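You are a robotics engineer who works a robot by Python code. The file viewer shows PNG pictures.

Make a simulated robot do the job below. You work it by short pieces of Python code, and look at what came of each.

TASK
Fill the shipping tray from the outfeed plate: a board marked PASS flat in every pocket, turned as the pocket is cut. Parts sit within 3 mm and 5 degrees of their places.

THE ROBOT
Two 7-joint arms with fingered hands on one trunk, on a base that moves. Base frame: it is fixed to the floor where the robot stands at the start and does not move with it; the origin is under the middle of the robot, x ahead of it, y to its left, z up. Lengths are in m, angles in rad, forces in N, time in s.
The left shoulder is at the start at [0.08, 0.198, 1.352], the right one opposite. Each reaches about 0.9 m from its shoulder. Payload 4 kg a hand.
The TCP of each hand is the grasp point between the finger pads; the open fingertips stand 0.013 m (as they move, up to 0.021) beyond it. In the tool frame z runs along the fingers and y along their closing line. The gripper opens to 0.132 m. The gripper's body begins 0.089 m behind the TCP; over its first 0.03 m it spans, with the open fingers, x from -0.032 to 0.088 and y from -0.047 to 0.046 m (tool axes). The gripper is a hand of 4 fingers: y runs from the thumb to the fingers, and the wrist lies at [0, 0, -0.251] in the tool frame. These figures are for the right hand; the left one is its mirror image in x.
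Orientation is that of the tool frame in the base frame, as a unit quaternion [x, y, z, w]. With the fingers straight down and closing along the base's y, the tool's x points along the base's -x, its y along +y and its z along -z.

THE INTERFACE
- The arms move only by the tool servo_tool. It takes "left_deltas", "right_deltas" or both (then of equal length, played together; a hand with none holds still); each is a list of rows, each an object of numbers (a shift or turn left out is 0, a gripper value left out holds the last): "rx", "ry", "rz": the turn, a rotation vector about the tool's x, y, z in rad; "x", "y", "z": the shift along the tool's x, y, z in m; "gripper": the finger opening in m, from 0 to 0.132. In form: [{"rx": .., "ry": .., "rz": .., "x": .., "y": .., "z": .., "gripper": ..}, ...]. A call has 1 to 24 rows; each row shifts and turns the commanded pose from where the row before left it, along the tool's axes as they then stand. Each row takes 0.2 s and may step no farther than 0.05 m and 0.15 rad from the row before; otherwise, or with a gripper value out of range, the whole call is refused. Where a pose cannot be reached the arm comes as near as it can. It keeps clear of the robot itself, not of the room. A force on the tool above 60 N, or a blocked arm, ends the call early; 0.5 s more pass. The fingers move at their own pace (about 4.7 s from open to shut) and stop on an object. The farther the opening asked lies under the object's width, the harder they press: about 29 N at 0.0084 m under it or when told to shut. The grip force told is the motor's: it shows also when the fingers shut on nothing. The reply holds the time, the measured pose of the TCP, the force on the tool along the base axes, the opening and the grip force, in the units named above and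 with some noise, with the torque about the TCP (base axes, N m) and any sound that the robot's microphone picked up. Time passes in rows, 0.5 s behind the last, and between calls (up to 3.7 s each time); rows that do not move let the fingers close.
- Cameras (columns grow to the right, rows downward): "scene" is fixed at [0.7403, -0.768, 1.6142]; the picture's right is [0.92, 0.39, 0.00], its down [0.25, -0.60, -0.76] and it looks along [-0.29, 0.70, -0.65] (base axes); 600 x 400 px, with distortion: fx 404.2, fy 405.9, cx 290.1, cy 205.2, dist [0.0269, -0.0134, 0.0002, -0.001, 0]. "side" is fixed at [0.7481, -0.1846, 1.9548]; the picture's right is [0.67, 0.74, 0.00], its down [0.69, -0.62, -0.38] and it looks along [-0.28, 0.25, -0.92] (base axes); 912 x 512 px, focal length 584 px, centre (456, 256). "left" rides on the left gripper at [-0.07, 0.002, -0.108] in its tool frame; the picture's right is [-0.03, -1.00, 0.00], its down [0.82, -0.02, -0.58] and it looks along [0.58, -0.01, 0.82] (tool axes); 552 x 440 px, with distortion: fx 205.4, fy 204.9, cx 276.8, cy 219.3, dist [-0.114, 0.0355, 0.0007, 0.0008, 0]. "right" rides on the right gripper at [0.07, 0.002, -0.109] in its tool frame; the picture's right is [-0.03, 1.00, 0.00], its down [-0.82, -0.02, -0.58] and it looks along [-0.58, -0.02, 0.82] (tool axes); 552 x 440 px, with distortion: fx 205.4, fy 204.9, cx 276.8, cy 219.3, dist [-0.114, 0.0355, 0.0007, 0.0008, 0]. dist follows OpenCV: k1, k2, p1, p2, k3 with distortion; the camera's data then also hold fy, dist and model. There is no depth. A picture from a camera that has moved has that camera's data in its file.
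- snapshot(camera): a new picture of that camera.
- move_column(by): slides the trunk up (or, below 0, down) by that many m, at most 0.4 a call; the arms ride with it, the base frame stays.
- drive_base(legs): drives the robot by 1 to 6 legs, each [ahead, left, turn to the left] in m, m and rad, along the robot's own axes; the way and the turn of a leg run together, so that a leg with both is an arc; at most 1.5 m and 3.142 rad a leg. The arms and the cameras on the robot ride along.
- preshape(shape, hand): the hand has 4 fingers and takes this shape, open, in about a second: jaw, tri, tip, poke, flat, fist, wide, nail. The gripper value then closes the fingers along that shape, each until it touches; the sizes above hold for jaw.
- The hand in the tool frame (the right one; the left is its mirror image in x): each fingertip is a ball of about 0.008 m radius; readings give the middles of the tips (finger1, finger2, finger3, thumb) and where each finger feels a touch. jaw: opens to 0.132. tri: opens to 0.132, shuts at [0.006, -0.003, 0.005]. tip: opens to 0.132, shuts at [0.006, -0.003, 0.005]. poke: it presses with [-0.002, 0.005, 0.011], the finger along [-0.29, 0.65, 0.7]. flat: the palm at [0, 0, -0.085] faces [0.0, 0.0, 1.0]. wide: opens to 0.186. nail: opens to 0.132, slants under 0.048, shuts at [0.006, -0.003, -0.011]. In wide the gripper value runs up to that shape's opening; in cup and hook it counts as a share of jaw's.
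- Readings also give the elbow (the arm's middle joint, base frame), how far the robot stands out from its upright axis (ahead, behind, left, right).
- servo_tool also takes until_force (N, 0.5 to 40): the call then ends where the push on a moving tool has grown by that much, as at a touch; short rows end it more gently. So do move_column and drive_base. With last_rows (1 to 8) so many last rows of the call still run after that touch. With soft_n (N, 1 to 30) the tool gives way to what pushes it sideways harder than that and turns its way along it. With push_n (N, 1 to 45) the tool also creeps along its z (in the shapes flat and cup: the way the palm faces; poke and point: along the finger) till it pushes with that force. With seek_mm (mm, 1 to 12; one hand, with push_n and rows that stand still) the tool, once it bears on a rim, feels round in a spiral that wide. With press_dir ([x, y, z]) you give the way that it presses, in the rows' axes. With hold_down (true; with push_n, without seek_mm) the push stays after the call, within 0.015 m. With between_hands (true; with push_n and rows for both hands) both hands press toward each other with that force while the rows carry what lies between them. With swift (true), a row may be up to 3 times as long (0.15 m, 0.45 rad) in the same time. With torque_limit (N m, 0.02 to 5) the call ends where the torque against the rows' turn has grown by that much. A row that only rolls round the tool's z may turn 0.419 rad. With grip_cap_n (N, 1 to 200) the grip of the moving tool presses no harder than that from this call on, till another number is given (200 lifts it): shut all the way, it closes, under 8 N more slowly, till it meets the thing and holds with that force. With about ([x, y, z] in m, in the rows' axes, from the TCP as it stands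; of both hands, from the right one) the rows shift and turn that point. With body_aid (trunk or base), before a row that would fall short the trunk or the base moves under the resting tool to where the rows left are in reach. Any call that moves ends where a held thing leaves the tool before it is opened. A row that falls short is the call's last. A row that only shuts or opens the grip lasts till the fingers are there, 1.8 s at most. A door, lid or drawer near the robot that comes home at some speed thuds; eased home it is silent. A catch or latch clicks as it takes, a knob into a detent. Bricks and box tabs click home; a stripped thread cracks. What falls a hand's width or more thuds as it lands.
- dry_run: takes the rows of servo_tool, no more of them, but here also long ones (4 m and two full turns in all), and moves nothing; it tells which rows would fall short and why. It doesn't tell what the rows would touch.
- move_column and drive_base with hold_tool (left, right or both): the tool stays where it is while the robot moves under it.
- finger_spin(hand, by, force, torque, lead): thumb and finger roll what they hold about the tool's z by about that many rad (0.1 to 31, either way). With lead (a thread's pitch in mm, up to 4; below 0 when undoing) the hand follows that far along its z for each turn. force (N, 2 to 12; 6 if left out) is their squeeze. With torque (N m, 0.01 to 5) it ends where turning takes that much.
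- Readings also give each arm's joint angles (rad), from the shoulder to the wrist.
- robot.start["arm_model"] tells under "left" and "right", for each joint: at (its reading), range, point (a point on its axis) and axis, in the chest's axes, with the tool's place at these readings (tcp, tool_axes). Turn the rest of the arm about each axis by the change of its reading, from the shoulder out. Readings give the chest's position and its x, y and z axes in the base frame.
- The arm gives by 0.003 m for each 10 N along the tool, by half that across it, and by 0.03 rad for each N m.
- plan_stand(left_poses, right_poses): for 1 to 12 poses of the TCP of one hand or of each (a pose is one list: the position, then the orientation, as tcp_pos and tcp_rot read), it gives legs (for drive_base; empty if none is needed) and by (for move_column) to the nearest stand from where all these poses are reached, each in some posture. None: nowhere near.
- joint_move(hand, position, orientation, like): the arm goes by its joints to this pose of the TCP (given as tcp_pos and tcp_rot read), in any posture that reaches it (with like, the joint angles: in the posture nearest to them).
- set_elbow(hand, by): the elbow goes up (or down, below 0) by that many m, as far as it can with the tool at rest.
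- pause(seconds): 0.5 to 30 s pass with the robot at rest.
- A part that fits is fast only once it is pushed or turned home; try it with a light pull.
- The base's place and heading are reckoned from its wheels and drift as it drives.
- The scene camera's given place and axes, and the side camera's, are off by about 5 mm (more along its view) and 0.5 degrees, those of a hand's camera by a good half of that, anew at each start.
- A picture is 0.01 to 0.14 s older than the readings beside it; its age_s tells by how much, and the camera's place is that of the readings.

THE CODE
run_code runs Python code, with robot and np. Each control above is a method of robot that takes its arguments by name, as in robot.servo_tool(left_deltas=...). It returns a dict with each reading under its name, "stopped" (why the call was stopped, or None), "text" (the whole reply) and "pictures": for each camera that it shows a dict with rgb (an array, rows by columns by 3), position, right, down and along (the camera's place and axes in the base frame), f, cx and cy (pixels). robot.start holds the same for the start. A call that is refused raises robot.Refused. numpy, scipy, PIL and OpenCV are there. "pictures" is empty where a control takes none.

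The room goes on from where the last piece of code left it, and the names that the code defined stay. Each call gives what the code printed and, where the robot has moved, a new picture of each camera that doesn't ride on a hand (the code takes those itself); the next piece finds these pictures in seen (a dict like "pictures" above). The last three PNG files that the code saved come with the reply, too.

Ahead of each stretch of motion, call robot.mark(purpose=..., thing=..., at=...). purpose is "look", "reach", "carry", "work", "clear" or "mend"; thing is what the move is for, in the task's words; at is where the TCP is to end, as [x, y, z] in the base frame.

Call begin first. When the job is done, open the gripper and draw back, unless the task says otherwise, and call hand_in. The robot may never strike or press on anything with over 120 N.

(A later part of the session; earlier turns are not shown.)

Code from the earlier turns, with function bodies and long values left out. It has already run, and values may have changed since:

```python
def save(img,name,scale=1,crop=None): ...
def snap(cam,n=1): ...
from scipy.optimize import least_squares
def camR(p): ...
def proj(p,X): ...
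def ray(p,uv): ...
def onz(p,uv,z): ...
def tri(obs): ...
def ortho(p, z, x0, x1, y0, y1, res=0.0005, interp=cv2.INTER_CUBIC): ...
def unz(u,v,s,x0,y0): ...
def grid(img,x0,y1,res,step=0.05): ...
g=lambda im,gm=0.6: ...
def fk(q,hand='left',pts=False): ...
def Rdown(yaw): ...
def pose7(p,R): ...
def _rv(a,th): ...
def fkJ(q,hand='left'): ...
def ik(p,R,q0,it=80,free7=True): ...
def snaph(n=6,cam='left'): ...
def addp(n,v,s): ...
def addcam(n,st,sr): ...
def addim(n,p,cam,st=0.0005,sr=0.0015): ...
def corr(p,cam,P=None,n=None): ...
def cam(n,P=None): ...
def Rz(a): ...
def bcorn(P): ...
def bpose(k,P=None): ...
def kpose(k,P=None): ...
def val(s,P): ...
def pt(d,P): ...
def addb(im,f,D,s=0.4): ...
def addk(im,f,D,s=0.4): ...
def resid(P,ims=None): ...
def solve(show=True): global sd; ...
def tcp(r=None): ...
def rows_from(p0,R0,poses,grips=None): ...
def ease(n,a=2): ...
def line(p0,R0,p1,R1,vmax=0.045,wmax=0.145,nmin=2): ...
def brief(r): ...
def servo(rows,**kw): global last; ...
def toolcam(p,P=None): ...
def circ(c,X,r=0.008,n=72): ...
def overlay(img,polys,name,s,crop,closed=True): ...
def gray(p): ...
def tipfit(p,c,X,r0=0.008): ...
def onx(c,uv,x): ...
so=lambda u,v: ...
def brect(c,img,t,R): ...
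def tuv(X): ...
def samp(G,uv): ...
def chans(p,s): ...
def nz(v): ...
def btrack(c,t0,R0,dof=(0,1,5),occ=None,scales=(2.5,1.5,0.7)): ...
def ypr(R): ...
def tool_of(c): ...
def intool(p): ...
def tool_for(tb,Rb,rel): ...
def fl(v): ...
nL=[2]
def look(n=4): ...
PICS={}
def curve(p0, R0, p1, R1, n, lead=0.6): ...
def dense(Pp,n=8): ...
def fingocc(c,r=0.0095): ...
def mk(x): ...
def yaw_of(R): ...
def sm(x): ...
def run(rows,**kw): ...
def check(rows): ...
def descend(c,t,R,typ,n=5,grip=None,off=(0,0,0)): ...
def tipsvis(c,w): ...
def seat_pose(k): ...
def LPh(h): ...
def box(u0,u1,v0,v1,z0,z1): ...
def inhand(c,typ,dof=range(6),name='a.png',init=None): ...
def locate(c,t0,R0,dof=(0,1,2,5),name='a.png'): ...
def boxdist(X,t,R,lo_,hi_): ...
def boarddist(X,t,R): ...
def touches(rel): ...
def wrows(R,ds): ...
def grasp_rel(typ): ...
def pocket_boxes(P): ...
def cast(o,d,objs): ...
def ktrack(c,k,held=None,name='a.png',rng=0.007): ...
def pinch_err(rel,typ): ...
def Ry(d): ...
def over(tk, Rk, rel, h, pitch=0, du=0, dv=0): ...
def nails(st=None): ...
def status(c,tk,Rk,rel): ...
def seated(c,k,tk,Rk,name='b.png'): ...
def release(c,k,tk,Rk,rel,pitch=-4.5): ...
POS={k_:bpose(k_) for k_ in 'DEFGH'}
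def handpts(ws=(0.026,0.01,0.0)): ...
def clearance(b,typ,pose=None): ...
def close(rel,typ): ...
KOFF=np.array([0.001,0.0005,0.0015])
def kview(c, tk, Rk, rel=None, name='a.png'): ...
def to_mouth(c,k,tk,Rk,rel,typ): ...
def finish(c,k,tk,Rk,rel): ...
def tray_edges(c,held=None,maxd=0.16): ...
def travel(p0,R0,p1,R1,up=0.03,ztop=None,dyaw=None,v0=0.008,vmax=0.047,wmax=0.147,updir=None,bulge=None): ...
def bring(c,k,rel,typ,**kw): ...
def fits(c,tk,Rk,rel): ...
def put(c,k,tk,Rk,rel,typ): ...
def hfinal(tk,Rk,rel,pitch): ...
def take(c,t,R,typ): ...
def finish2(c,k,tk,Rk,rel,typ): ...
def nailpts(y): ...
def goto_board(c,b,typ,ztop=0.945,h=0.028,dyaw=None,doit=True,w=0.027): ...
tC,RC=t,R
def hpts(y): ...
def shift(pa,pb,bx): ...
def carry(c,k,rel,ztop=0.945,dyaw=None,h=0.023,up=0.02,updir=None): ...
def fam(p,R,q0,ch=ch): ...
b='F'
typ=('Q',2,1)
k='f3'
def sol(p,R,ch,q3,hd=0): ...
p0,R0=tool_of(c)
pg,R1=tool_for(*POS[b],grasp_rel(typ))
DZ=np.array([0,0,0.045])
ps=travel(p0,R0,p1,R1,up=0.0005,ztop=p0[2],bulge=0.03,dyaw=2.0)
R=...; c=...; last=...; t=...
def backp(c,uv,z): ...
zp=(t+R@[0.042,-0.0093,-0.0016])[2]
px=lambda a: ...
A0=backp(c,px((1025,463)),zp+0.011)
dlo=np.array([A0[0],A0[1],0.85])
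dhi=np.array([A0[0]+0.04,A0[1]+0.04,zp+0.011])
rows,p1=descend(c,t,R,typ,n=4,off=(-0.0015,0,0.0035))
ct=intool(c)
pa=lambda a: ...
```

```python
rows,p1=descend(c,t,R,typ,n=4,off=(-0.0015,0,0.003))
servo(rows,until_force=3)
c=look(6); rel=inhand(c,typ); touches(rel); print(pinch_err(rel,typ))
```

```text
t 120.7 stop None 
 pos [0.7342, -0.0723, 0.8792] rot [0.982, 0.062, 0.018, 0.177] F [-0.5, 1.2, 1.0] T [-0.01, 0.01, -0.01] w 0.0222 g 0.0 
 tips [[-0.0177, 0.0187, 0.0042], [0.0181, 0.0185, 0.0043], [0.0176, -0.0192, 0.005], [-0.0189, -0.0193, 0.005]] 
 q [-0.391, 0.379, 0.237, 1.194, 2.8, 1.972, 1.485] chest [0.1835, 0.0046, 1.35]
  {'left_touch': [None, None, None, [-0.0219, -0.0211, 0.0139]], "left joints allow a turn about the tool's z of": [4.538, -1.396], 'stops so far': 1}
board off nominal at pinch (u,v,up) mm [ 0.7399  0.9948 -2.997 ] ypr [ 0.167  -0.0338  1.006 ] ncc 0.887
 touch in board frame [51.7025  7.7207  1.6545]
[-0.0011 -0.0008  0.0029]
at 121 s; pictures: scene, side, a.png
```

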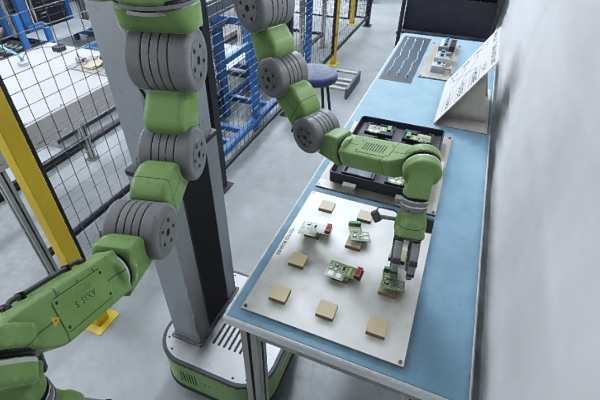

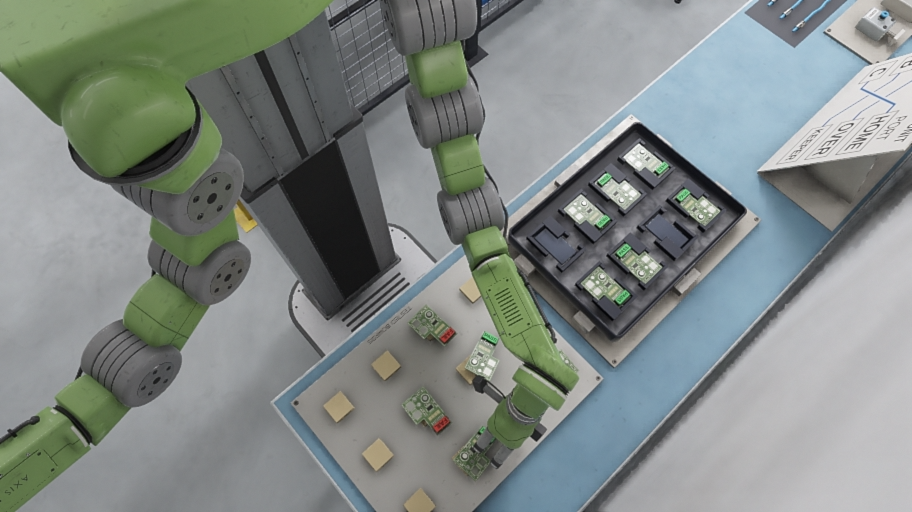

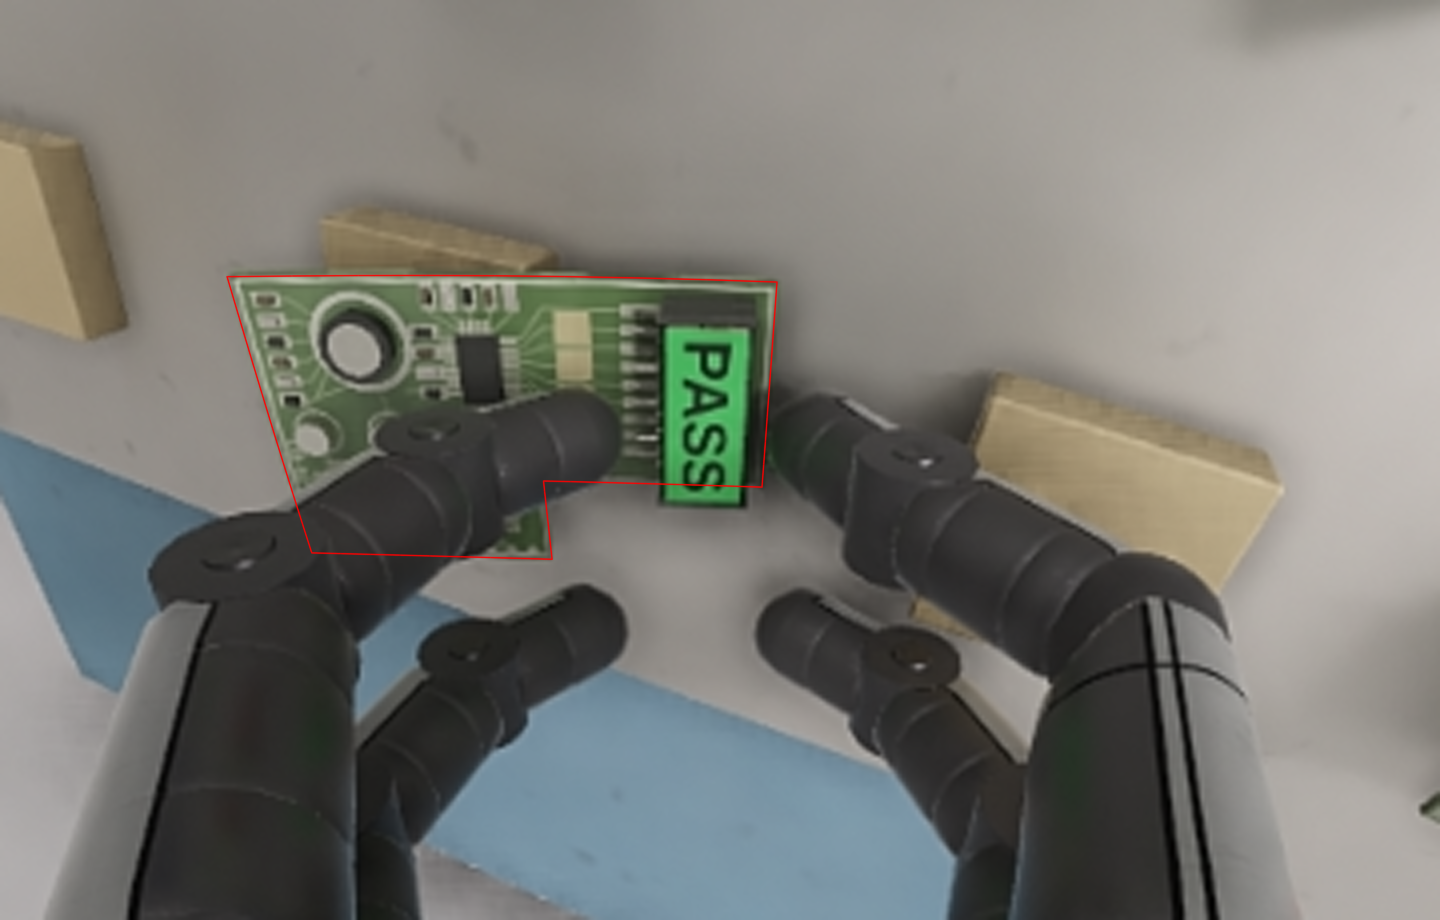

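```python
servo([{'gripper':0.017,'z':0.0005},{'z':0.0008,'y':-0.0004},{'gripper':0.004},{}],grip_cap_n=4)
c=look(6); rel=inhand(c,typ,init=rel); touches(rel); cF0=c; relF0=rel
```

```text
t 122.6 stop None 
 pos [0.7328, -0.0733, 0.8778] rot [0.982, 0.062, 0.018, 0.177] F [0.5, -0.7, 0.0] T [-0.01, 0.01, -0.04] w 0.0119 g 4.0 
 tips [[-0.0176, 0.012, 0.0045], [0.0181, 0.0081, 0.0027], [0.0184, -0.0069, 0.0026], [-0.019, -0.014, 0.0048]] 
 q [-0.393, 0.377, 0.236, 1.196, 2.801, 1.967, 1.489] chest [0.1834, 0.0046, 1.35]
  {'left_mean force': [0.03, 0.05, 0.15], 'left_touch': [[-0.0188, 0.0073, 0.0061], None, None, [-0.0192, -0.0083, 0.0047]], 'right_mean force': [-0.21, -0.08, -0.21], "left joints allow a turn about the tool's z of": [4.538, -1.396], 'stops so far': 1}
board off nominal at pinch (u,v,up) mm [ 0.309   0.3732 -1.8862] ypr [ 0.4105 -0.0892  1.6032] ncc 0.876
 touch in board frame [23.8755  5.768   8.9982]
 touch in board frame [39.5019  6.135  10.0768]
at 123 s; pictures: scene, side, a.png
```

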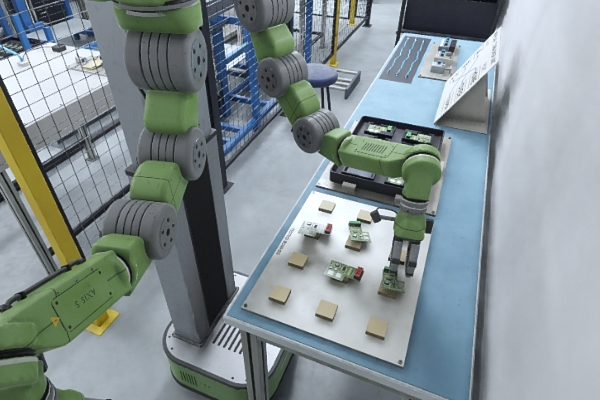

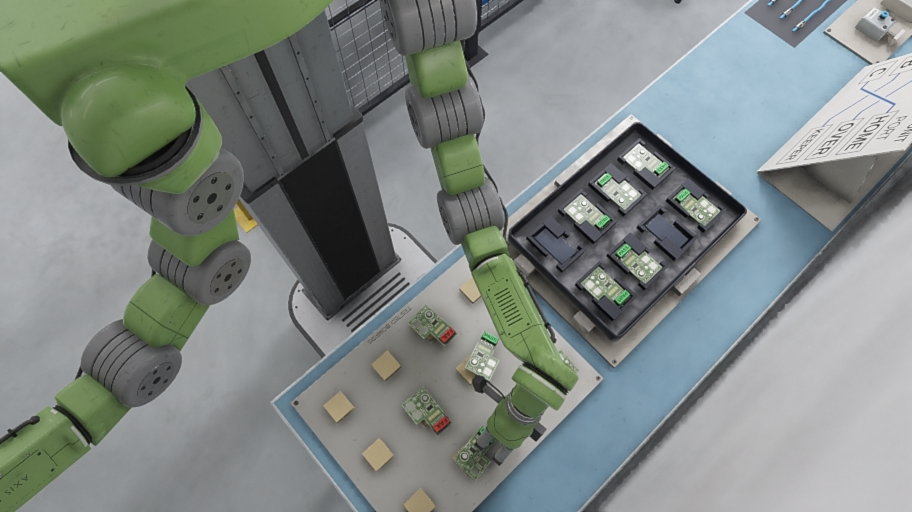

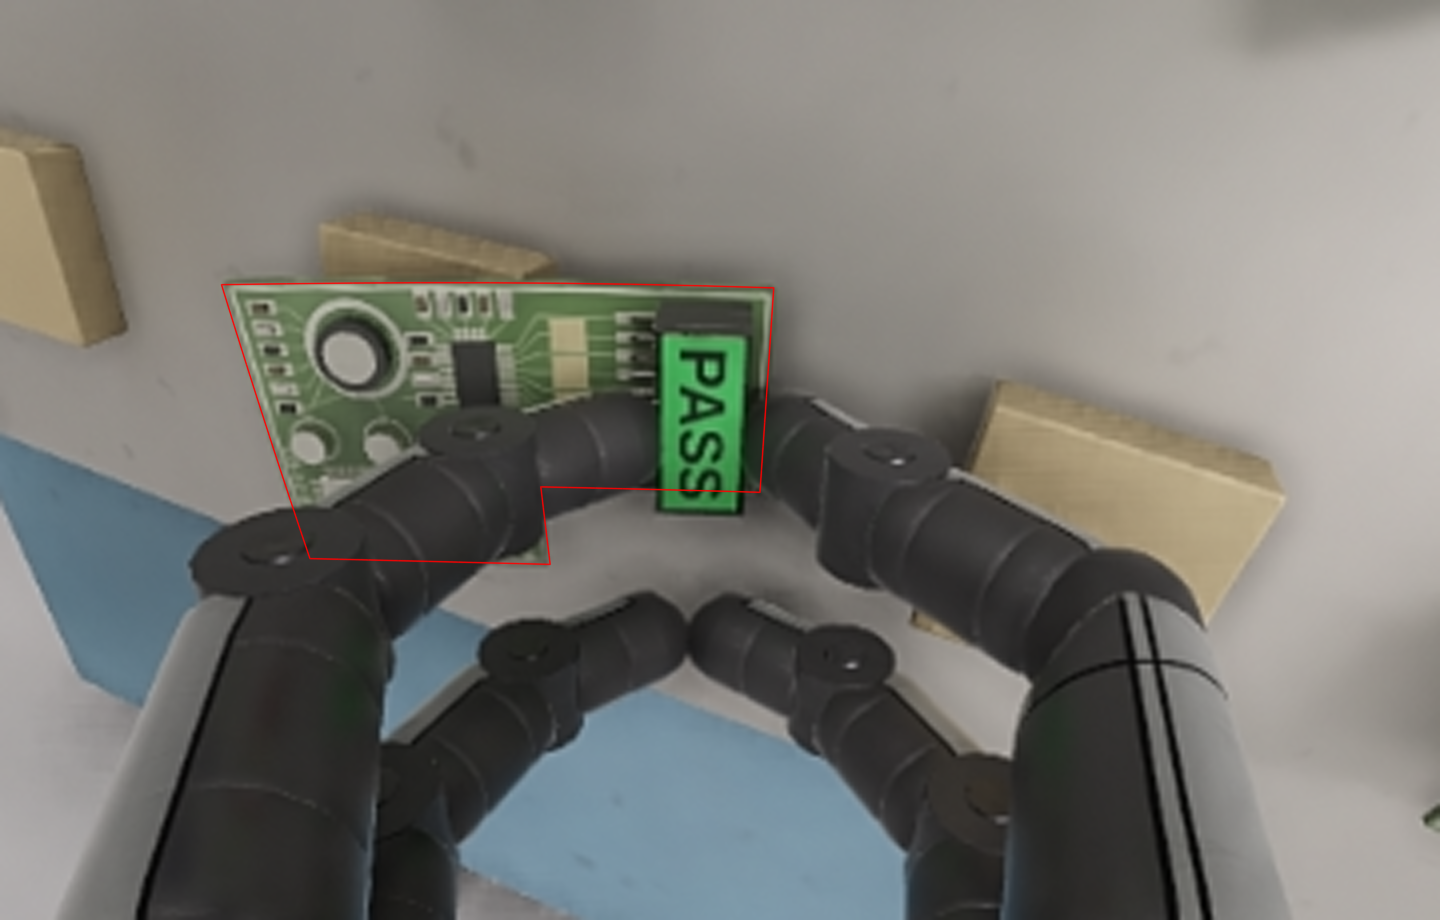

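```python
p0,R0=tool_of(c); tk,Rk=seat_pose(k); pe,_=over(tk+KOFF,Rk,rel,0.002)
robot.mark(purpose='carry',thing='PASS board to its tray pocket',at=fl(pe))
servo(wrows(R0,[[0,0,0.003],[0,0,0.005],[0,0,0.004]]))
c=look(6); rel=inhand(c,typ,init=rel); touches(rel); cF1=c
print(shift(cF0,c,(266,156,284,196)),shift(cF0,c,(165,143,225,168)))
```

```text
t 123.5 stop None 
 pos [0.7313, -0.0718, 0.8901] rot [0.982, 0.062, 0.018, 0.177] F [-0.1, 0.6, 0.2] T [0.05, 0.0, 0.02] w 0.0119 g 3.9 
 tips [[-0.0176, 0.012, 0.0045], [0.0181, 0.0081, 0.0027], [0.0184, -0.0069, 0.0026], [-0.019, -0.014, 0.0048]] 
 q [-0.393, 0.372, 0.26, 1.213, 2.777, 2.014, 1.473] chest [0.1835, 0.0045, 1.35]
  {'left_touch': [[-0.0179, 0.006, 0.0041], None, None, [-0.0192, -0.0079, 0.005]], "left joints allow a turn about the tool's z of": [4.538, -1.396], 'stops so far': 1}
board off nominal at pinch (u,v,up) mm [ 0.3137  0.2753 -2.1555] ypr [ 0.4264 -0.9454  1.6061] ncc 0.872
 touch in board frame [25.2524  5.0951 11.3862]
 touch in board frame [39.1214  6.2194  9.9378]
(array([-0.07,  0.01], dtype=float32), 0.996) (array([ 0.74, -0.33], dtype=float32), 0.945)
at 124 s; pictures: scene, side, a.png
```

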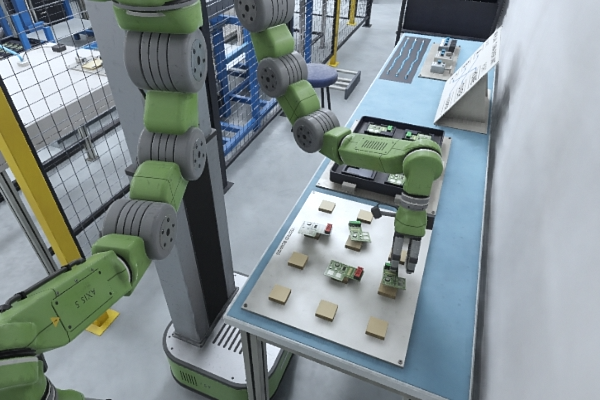

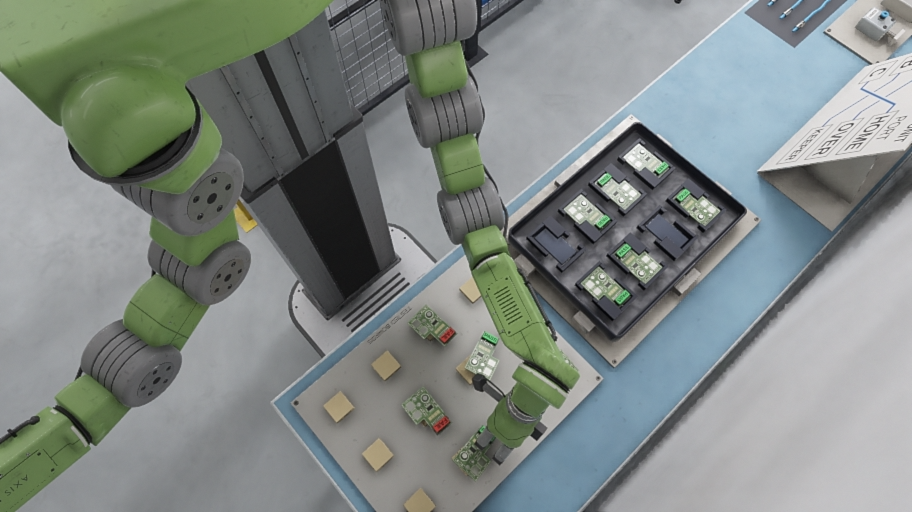

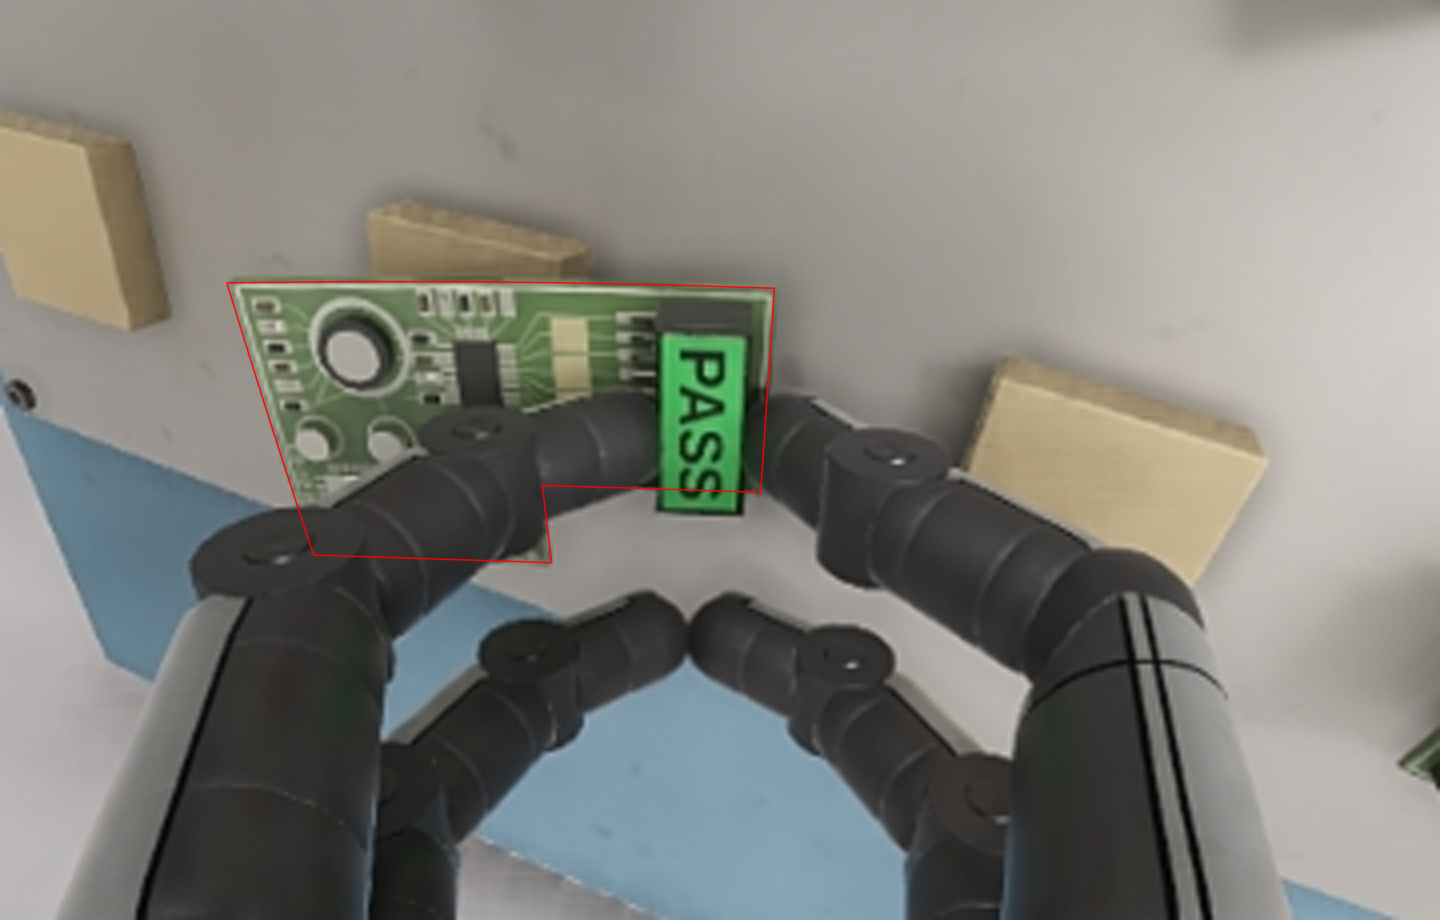

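```python
c=look(6); print(PICS['L%d'%nL[0]].get('r',{}).get('time_s')); rel=inhand(c,typ,init=rel,name=None); cF2=c
print(shift(cF1,c,(266,156,284,196)),shift(cF1,c,(165,143,225,168)))
last=robot.pause(seconds=0.5); print(last['time_s'])
c=look(6); rel=inhand(c,typ,init=rel,name=None); cF3=c; touches(rel)
print(shift(cF2,c,(266,156,284,196)),shift(cF2,c,(165,143,225,168)))
```

```text
None
board off nominal at pinch (u,v,up) mm [ 0.3126  0.2742 -2.1607] ypr [ 0.4269 -0.9438  1.6119] ncc 0.872
(array([-0., -0.], dtype=float32), 1.0) (array([0., 0.], dtype=float32), 1.0)
124.0
board off nominal at pinch (u,v,up) mm [ 0.3132  0.2704 -2.1603] ypr [ 0.4197 -1.0103  1.607 ] ncc 0.871
 touch in board frame [25.8617  5.4004 11.4578]
 touch in board frame [39.5326  6.5338 10.1004]
(array([-0., -0.], dtype=float32), 1.0) (array([ 0.06, -0.06], dtype=float32), 0.997)
at 124 s; pictures: scene, side
```

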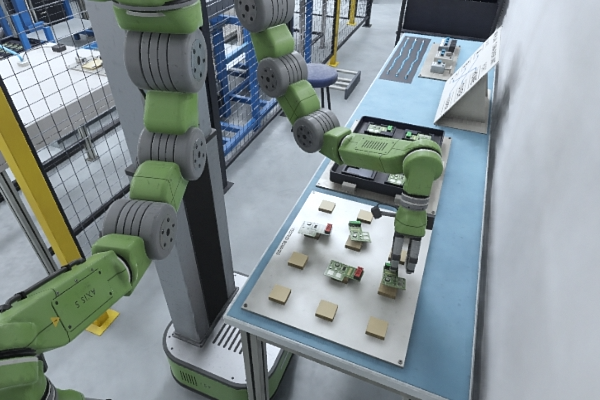

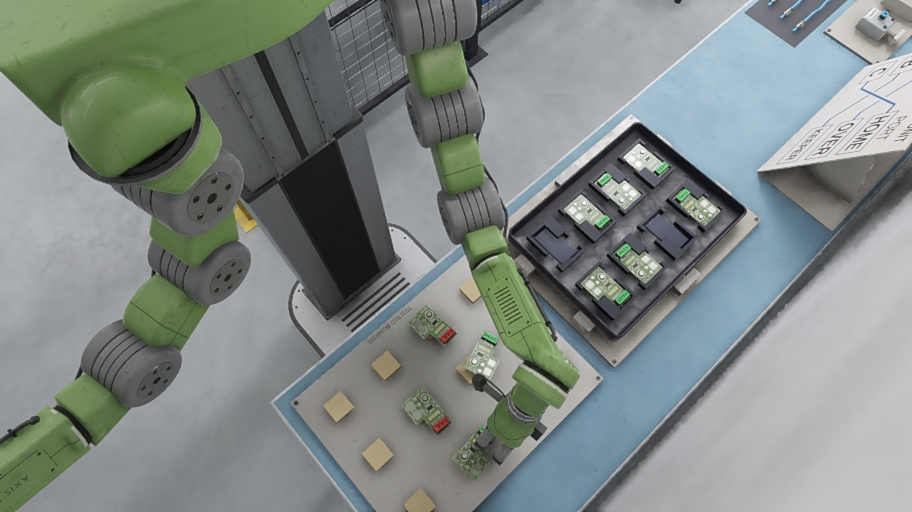

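```python
p0,R0=tool_of(c); tk,Rk=seat_pose(k); p1,R1=over(tk+KOFF,Rk,rel,0.023); ch=np.array(last['chest position'])
ps=travel(p0,R0,p1,R1,up=0.012,ztop=0.94,bulge=0.02)
for p_,R_ in ps[::2]:
    print(p_,[sol(p_,R_,ch,q3)[0][4:6].round(2) for q3 in(0.26,0.6,0.9)])
print(robot.dry_run(left_deltas=rows_from(p0,R0,ps))['text'],len(ps))
```

```text
[ 0.7302 -0.0743  0.8969] [array([0.98, 4.25]), array([2.81, 1.94]), array([2.87, 1.82])]
[ 0.7323 -0.0517  0.9254] [array([1.11, 4.06]), array([2.72, 2.13]), array([2.79, 2.  ])]
[0.7375 0.026  0.9397] [array([2.45, 2.53]), array([2.54, 2.41]), array([2.63, 2.26])]
[0.7391 0.111  0.94  ] [array([2.17, 2.8 ]), array([2.32, 2.62]), array([2.46, 2.43])]
[0.7366 0.196  0.94  ] [array([1.75, 3.14]), array([2.11, 2.77]), array([2.3 , 2.54])]
[0.7298 0.281  0.9384] [array([1.67, 3.14]), array([2.02, 2.79]), array([2.22, 2.55])]
[0.7189 0.366  0.9333] [array([1.89, 2.86]), array([2.08, 2.65]), array([2.24, 2.45])]
[0.7071 0.434  0.9267] [array([2.07, 2.65]), array([2.2, 2.5]), array([2.33, 2.31])]
every row is in reach
left fingertips at the last pose, as now bent (base frame): [[0.693, 0.47, 0.923], [0.697, 0.434, 0.927], [0.712, 0.434, 0.927], [0.719, 0.471, 0.922]] 16
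at 124 s; pictures: scene, side
```

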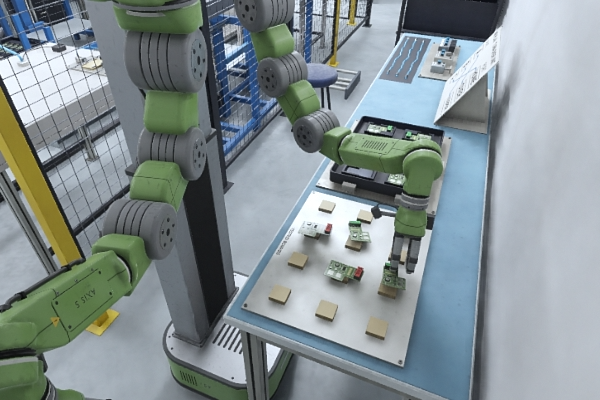

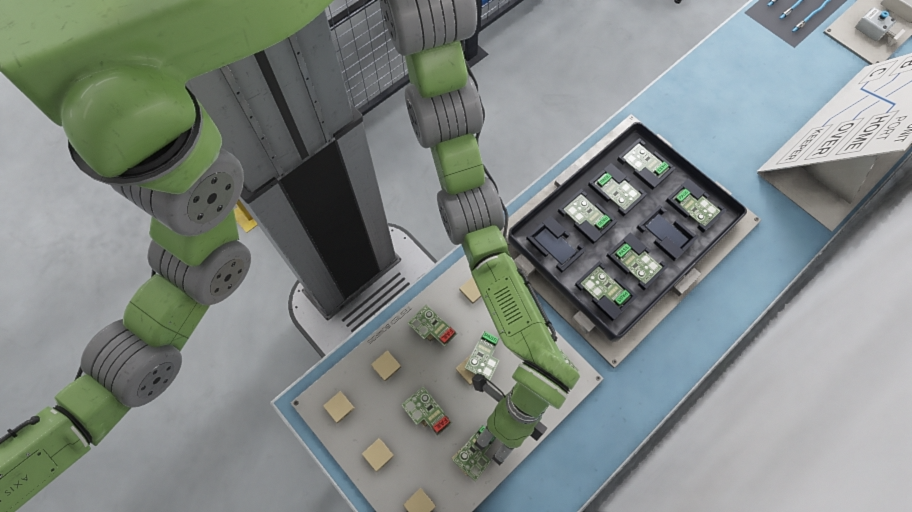

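```python
last=robot.move_column(by=0.045); brief(last)
c=look(4); rel=inhand(c,typ,init=rel,name=None); touches(rel)
if pinch_err(rel,typ)[2]<0.0027 and last['left_grip_force']>2.5:
    BULGE=0.0
    r_=bring(c,k,rel,typ,up=0.0005,ztop=0.94,h=0.023)
    if r_: c,tk,Rk,rel=r_; del POS[b]
```

```text
t 125.2 stop None 
 pos [0.7322, -0.074, 0.9344] rot [0.982, 0.063, 0.016, 0.176] F [0.3, -0.1, -0.1] T [0.01, -0.01, -0.02] w 0.0119 g 4.1 
 tips [[-0.0176, 0.012, 0.0045], [0.0181, 0.0081, 0.0027], [0.0184, -0.0069, 0.0026], [-0.019, -0.014, 0.0048]] 
 q [-0.393, 0.372, 0.267, 1.203, 2.773, 2.019, 1.473] chest [0.1832, 0.0043, 1.3945]
  {'left_touch': [[-0.0183, 0.0055, 0.0041], None, None, [-0.0184, -0.0075, 0.0048]], 'stops so far': 1}
board off nominal at pinch (u,v,up) mm [ 0.2985  0.1867 -2.4339] ypr [ 0.385  -0.8088  1.7441] ncc 0.866
 touch in board frame [25.7666  5.5902 11.6059]
 touch in board frame [38.7382  5.5446 10.4937]
16 rows
rim clearance 0.020517296246217565 boards 0.017190626727941194
t 129.0 stop None 
 pos [0.7028, 0.4526, 0.929] rot [-0.705, 0.708, -0.011, -0.036] F [-0.7, -0.3, -0.3] T [-0.01, -0.02, -0.01] w 0.0116 g 4.0 
 tips [[-0.0176, 0.012, 0.0045], [0.0181, 0.0081, 0.0027], [0.0184, -0.0069, 0.0026], [-0.019, -0.014, 0.0048]] 
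 q [0.532, 0.333, 0.642, 0.744, 2.386, 2.231, -1.325] chest [0.1833, 0.0067, 1.3936]
  {'left_touch': [[-0.0188, 0.0063, 0.0034], None, None, [-0.0187, -0.0084, 0.0054]], "left joints allow a turn about the tool's z of": [1.745, -4.363], 'stops so far': 1}
board off nominal at pinch (u,v,up) mm [ 0.3021  0.4823 -1.3937] ypr [ 0.4849 -1.7725  0.8374] ncc 0.888
 touch in board frame [25.0266  5.7767 11.3796]
 touch in board frame [39.6109  5.4434  8.6803]
pocket f3 shift mm [ 1.754  -1.3112  1.8213] turn deg [-0.0084  0.016  -0.1481] n 130 / 151 res px 0.13
corner offsets from place (u,v) and height over wall top, mm
 [[-0.1  0.1  0.1  0.1  0.  -0.1]
 [ 3.3  3.3  3.6  3.6  3.7  3.7]
 [24.5 25.4 26.  25.7 26.2 25.6]] 
 nails z [26.6 27.4 30.7 31.4 30.1 30.9 25.3 26. ]
at 129 s; pictures: scene, side, a.png, b.png
```

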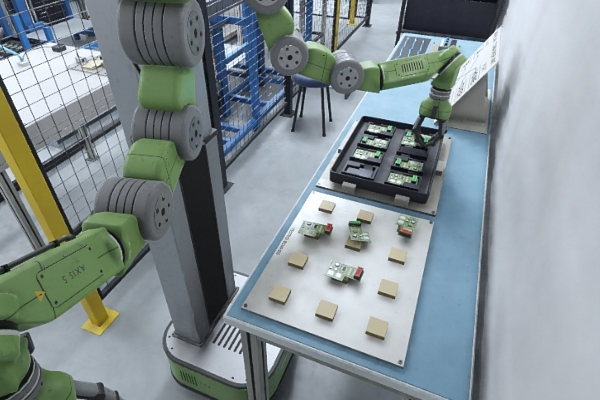

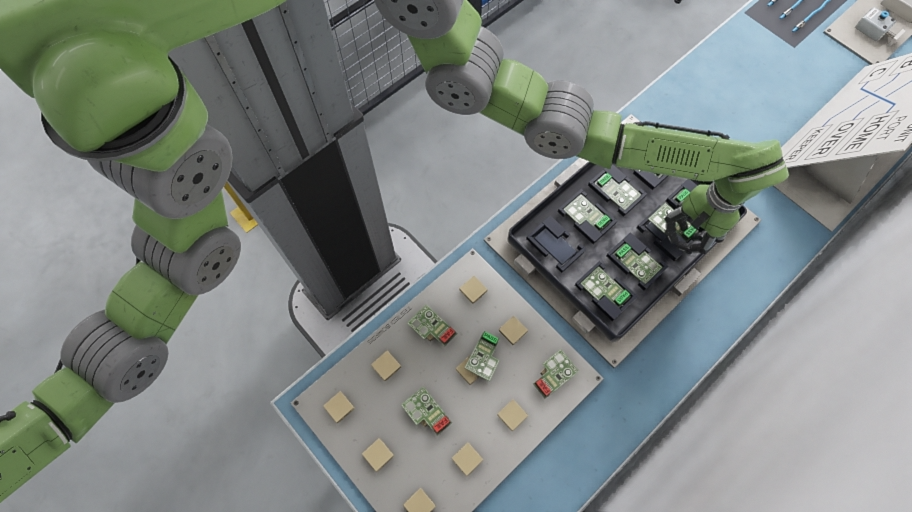

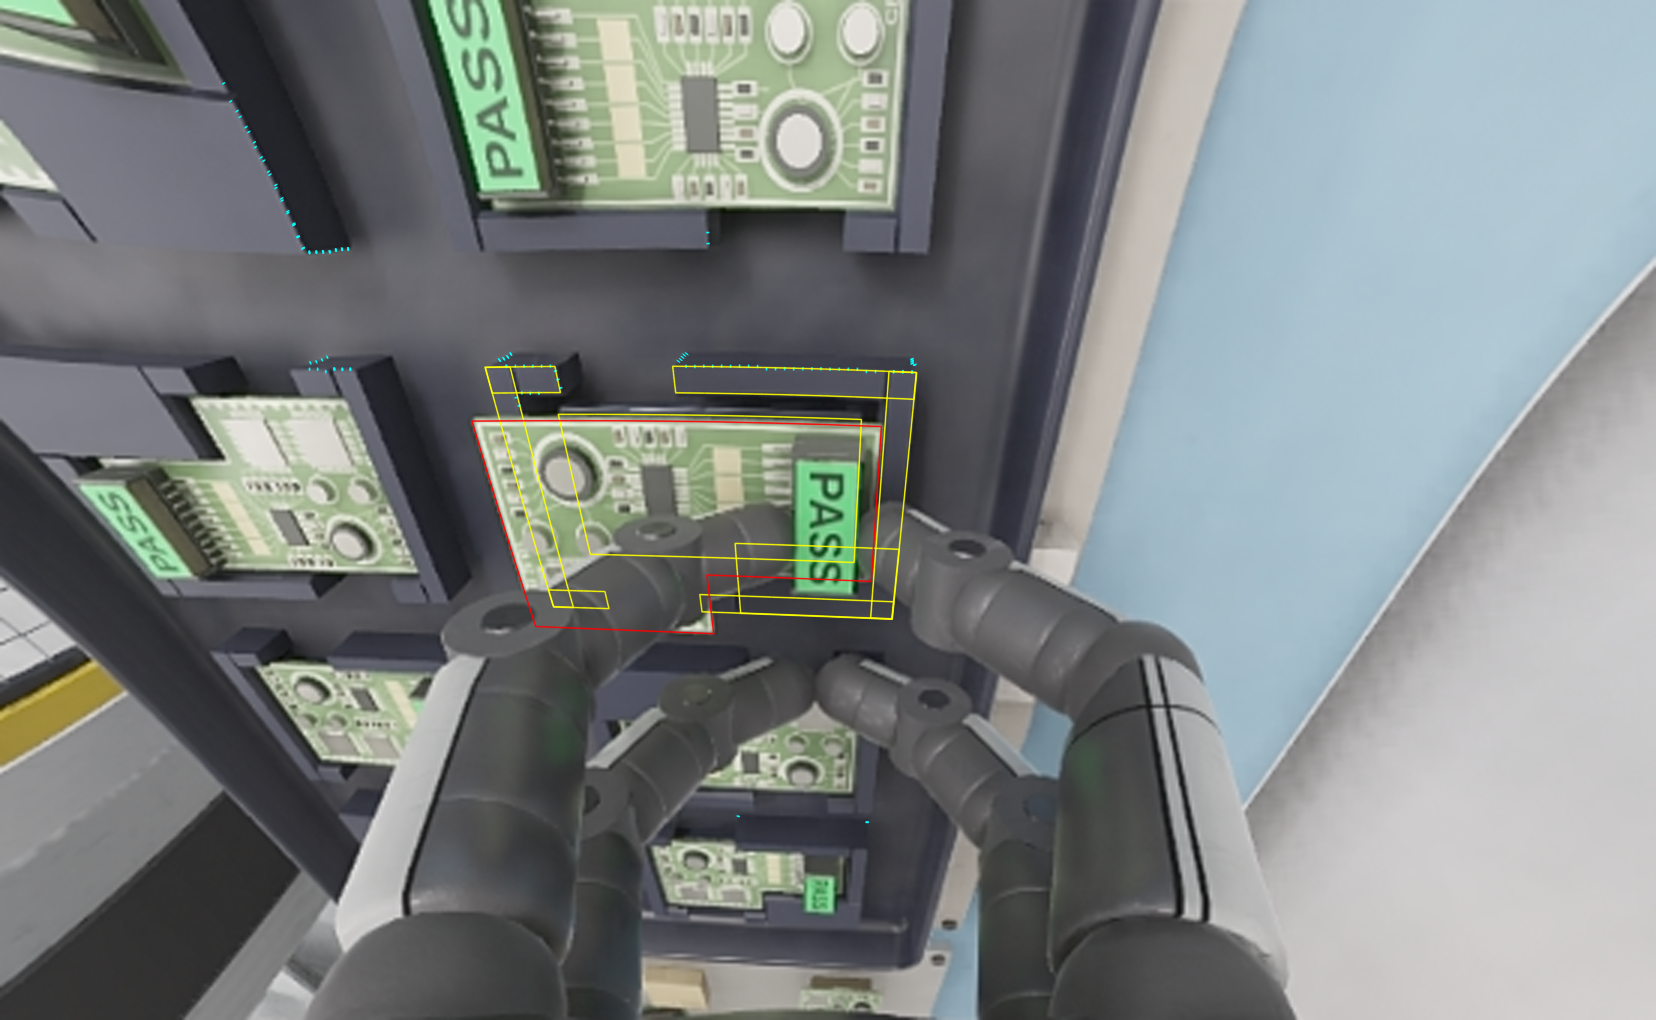

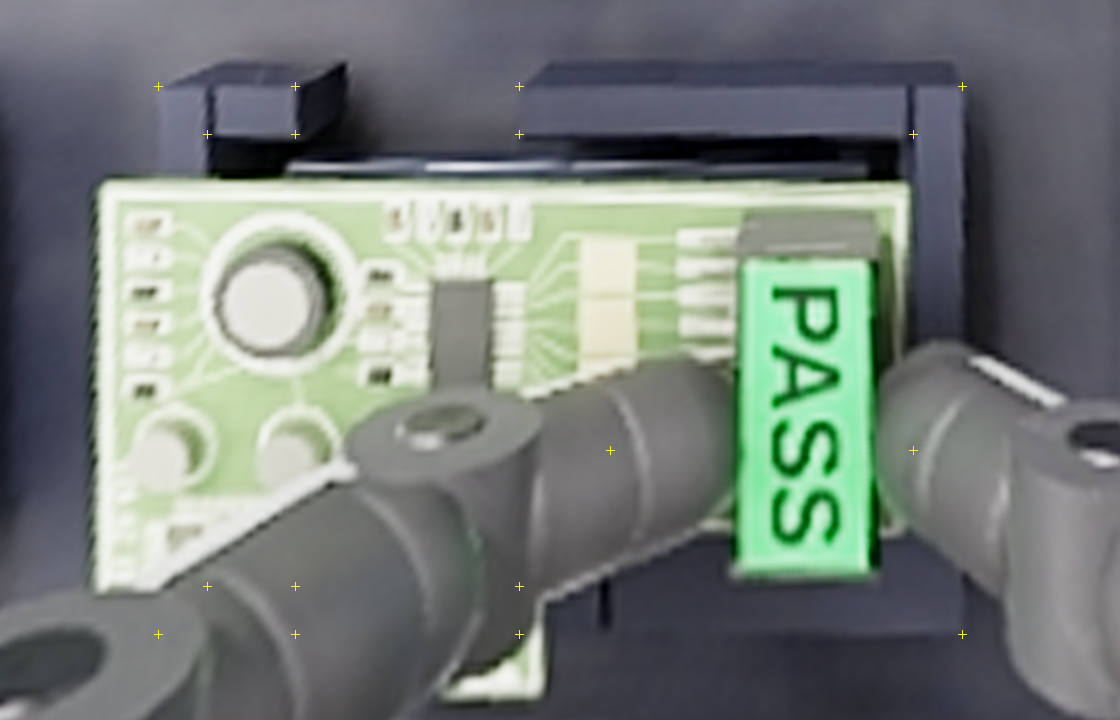

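```python
PITCH=-1.5; print(hfinal(tk,Rk,rel,PITCH))
c,tk,Rk,rel=put(c,k,tk,Rk,rel,typ)
```

```text
0.0011648857510692145
t 130.1 stop None 
 pos [0.7053, 0.4503, 0.9074] rot [-0.705, 0.709, -0.009, -0.024] F [-0.2, 0.2, 0.7] T [0.03, 0.01, 0.01] w 0.0116 g 3.0 
 tips [[-0.0176, 0.012, 0.0045], [0.0181, 0.0081, 0.0027], [0.0184, -0.0069, 0.0026], [-0.019, -0.014, 0.0048]] 
 q [0.524, 0.323, 0.59, 0.771, 2.433, 2.14, -1.264] chest [0.1833, 0.0068, 1.3936]
  {'left_touch': [[-0.0182, 0.0062, 0.0035], None, None, [-0.019, -0.0076, 0.0046]], "left joints allow a turn about the tool's z of": [1.745, -4.363], 'stops so far': 1}
board off nominal at pinch (u,v,up) mm [ 0.2908  0.4451 -1.4422] ypr [ 0.4869 -1.7866  0.7082] ncc 0.879
pocket f3 shift mm [ 1.1269 -0.4086  1.1579] turn deg [-0.0067 -0.0132 -0.1489] n 130 / 146 res px 0.15
corner offsets from place (u,v) and height over wall top, mm
 [[1.2 1.3 1.3 1.3 1.3 1.1]
 [0.7 0.7 0.9 0.9 1.  1. ]
 [2.6 2.7 3.9 3.9 4.9 4.9]] 
 nails z [5.4 5.9 8.9 9.4 8.6 9.1 4.4 5. ]
t 131.9 stop None 
 pos [0.7041, 0.4498, 0.9035] rot [-0.702, 0.712, -0.008, -0.026] F [0.5, -0.3, 0.8] T [0.0, 0.0, -0.04] w 0.0271 g 0.0 
 tips [[-0.0179, 0.021, 0.0055], [0.0183, 0.0202, 0.005], [0.0182, -0.02, 0.0049], [-0.0193, -0.0215, 0.0046]] 
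 q [0.524, 0.321, 0.581, 0.771, 2.44, 2.126, -1.264] chest [0.1831, 0.0066, 1.3936]
  {'left_touch': [None, None, [0.0139, -0.019, 0.0143], None], "left joints allow a turn about the tool's z of": [1.745, -4.363], 'stops so far': 1}
pocket f3 shift mm [ 0.8342 -0.469   0.9837] turn deg [ 0.0008  0.0049 -0.2307] n 131 / 153 res px 0.17
seated f3 off (u,v,up) mm [-0.6715  0.3029 -1.7903] ypr [ 0.1341  0.0083 -0.3917] ncc 0.79
at 132 s; pictures: scene, side, a.png, b.png
```

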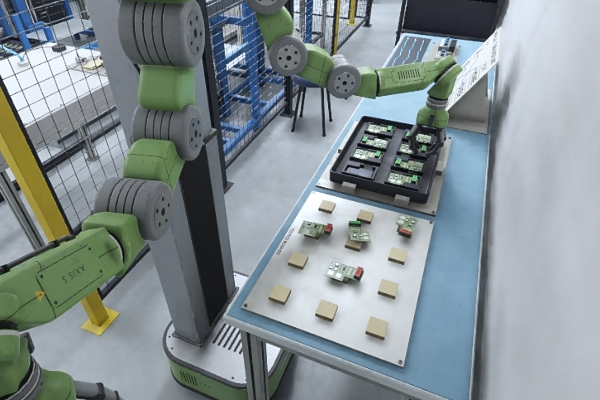

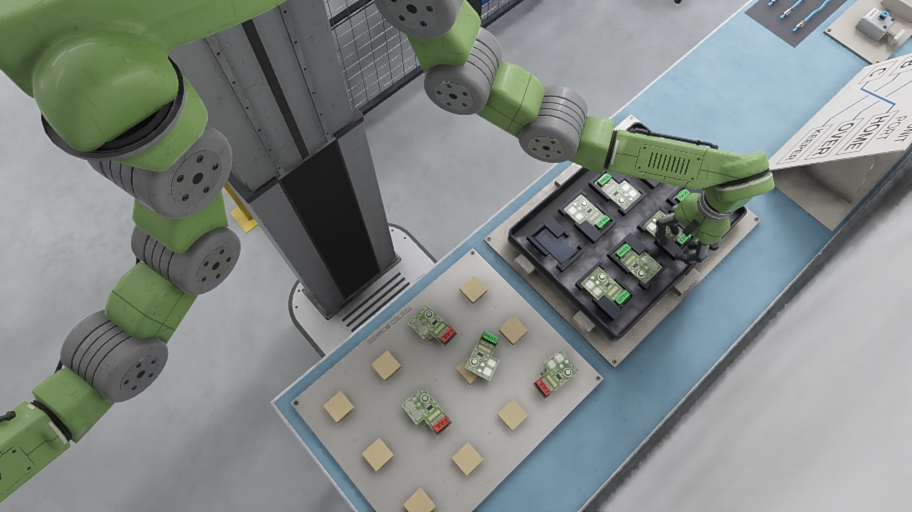

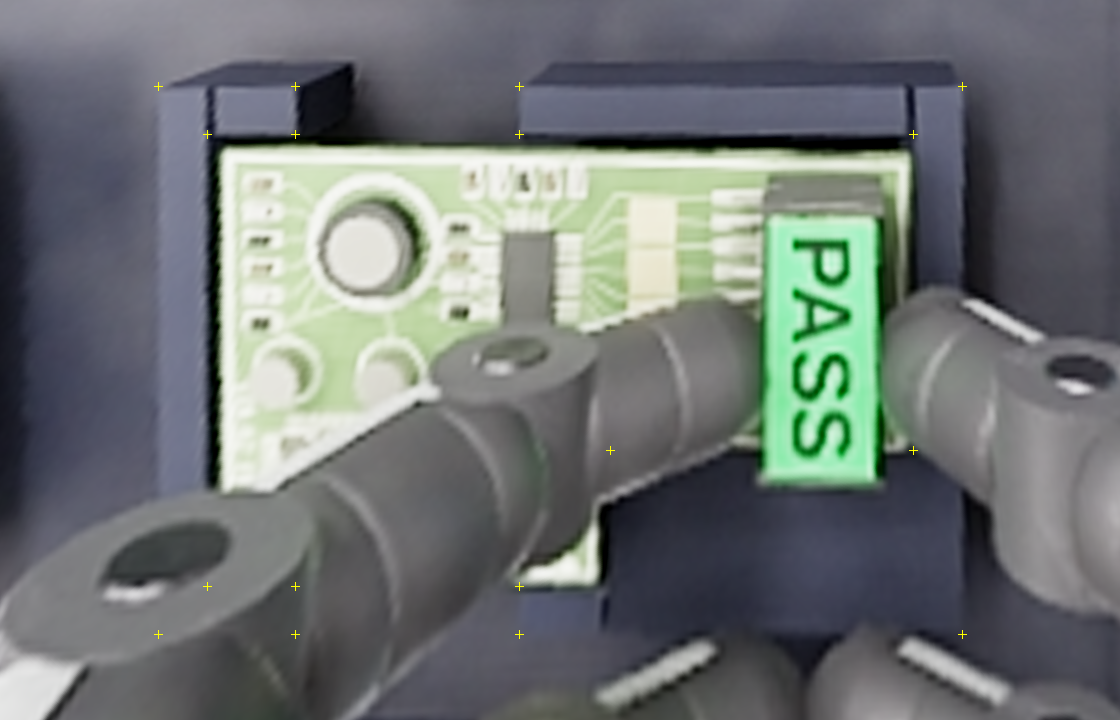

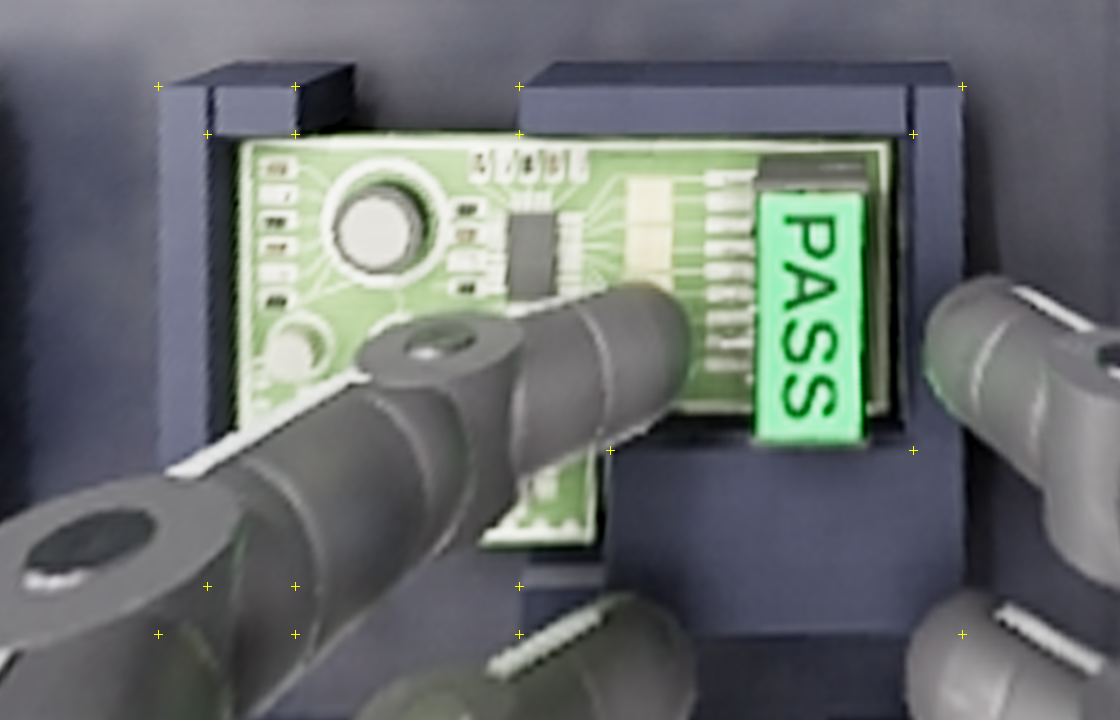

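```python
b='C'; VG=0.012; typ=('P',0,4); k='n1'
p0,R0=tool_of(c); pg,R1=tool_for(tC,RC,grasp_rel(typ)); DX=np.array([0.08,0,0]); p1=pg+RC[:,2]*0.046+DX
ps=travel(p0,R0,p1,R1,up=0.018,ztop=0.94,bulge=0); rows=rows_from(p0,R0,ps); rows[2]['gripper']=0.022
X,r,sx=hpts(0.02)
for p_,R_ in ps[-6:]+[(p1-DX*s,R1) for s in(.25,.5,.75,1)]:
    Y=X@R_.T+p_; print(p_, round(np.degrees(yaw_of(R_)),1),round((Y[:,2]-r).min(),3),round(min((boarddist(Y,*v)-r).min() for v in POS.values()),3))
if check(rows_from(p0,R0,ps+[(pg+DX,R1)])):
    robot.mark(purpose='reach',thing='last PASS board, by its connector',at=fl(pg)); run(rows)
    if not last['stopped'] and np.linalg.norm(np.array(last['left_tcp_pos'])-p1)<0.009:
        last=robot.drive_base(legs=[[-0.08,0,0]]); brief(last)
        c=look(6); t,R,q=locate(c,tC,RC,dof=range(6)); print(t); save(c['rgb'],'b.png',5,(130,60,430,280))
```

```text
[0.6703 0.2228 0.9398] 50.1 0.921 0.082
[0.664  0.1794 0.9375] 42.6 0.918 0.062
[0.6577 0.136  0.9331] 35.1 0.913 0.049
[0.6519 0.0956 0.9269] 28.1 0.906 0.042
[0.648  0.069  0.9217] 23.5 0.9 0.038
[0.6456 0.0524 0.9181] 20.7 0.897 0.031
[0.6256 0.0524 0.9181] 20.7 0.897 0.029
[0.6056 0.0524 0.9181] 20.7 0.897 0.029
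[0.5856 0.0524 0.9181] 20.7 0.897 0.03
[0.5656 0.0524 0.9181] 20.7 0.897 0.032
t 135.1 stop None 
 pos [0.6465, 0.0516, 0.9205] rot [-0.184, 0.971, -0.153, -0.002] F [0.4, 0.5, 0.0] T [-0.02, -0.02, 0.01] w 0.0213 g 0.1 
 tips [[-0.0179, 0.0188, 0.0046], [0.0178, 0.0191, 0.0061], [0.0184, -0.0194, 0.0045], [-0.0199, -0.0186, 0.0052]] 
 q [-0.201, -0.279, 0.85, 1.279, 2.691, 2.142, -1.672] chest [0.1817, 0.0057, 1.3932]
  {"left joints allow a turn about the tool's z of": [1.396, -4.712], 'stops so far': 1}
t 136.8 stop None 
 pos [0.5635, 0.0533, 0.9218] rot [-0.185, 0.971, -0.154, 0.001] F [0.0, 0.1, 0.2] T [0.03, -0.01, 0.0] w 0.0213 g 0.0 
 tips [[-0.0179, 0.0188, 0.0046], [0.0178, 0.0191, 0.0061], [0.0184, -0.0194, 0.0045], [-0.0199, -0.0186, 0.0052]] 
 q [-0.199, -0.278, 0.85, 1.279, 2.693, 2.142, -1.672] chest [0.0976, 0.0049, 1.3933]
  {'stops so far': 1}
board [ 2.5878 -0.5984  0.5069] [111.581   12.1577   4.5934] ncc 0.91162807
[0.609  0.0197 0.8664]
at 137 s; pictures: scene, side, a.png, b.png
```

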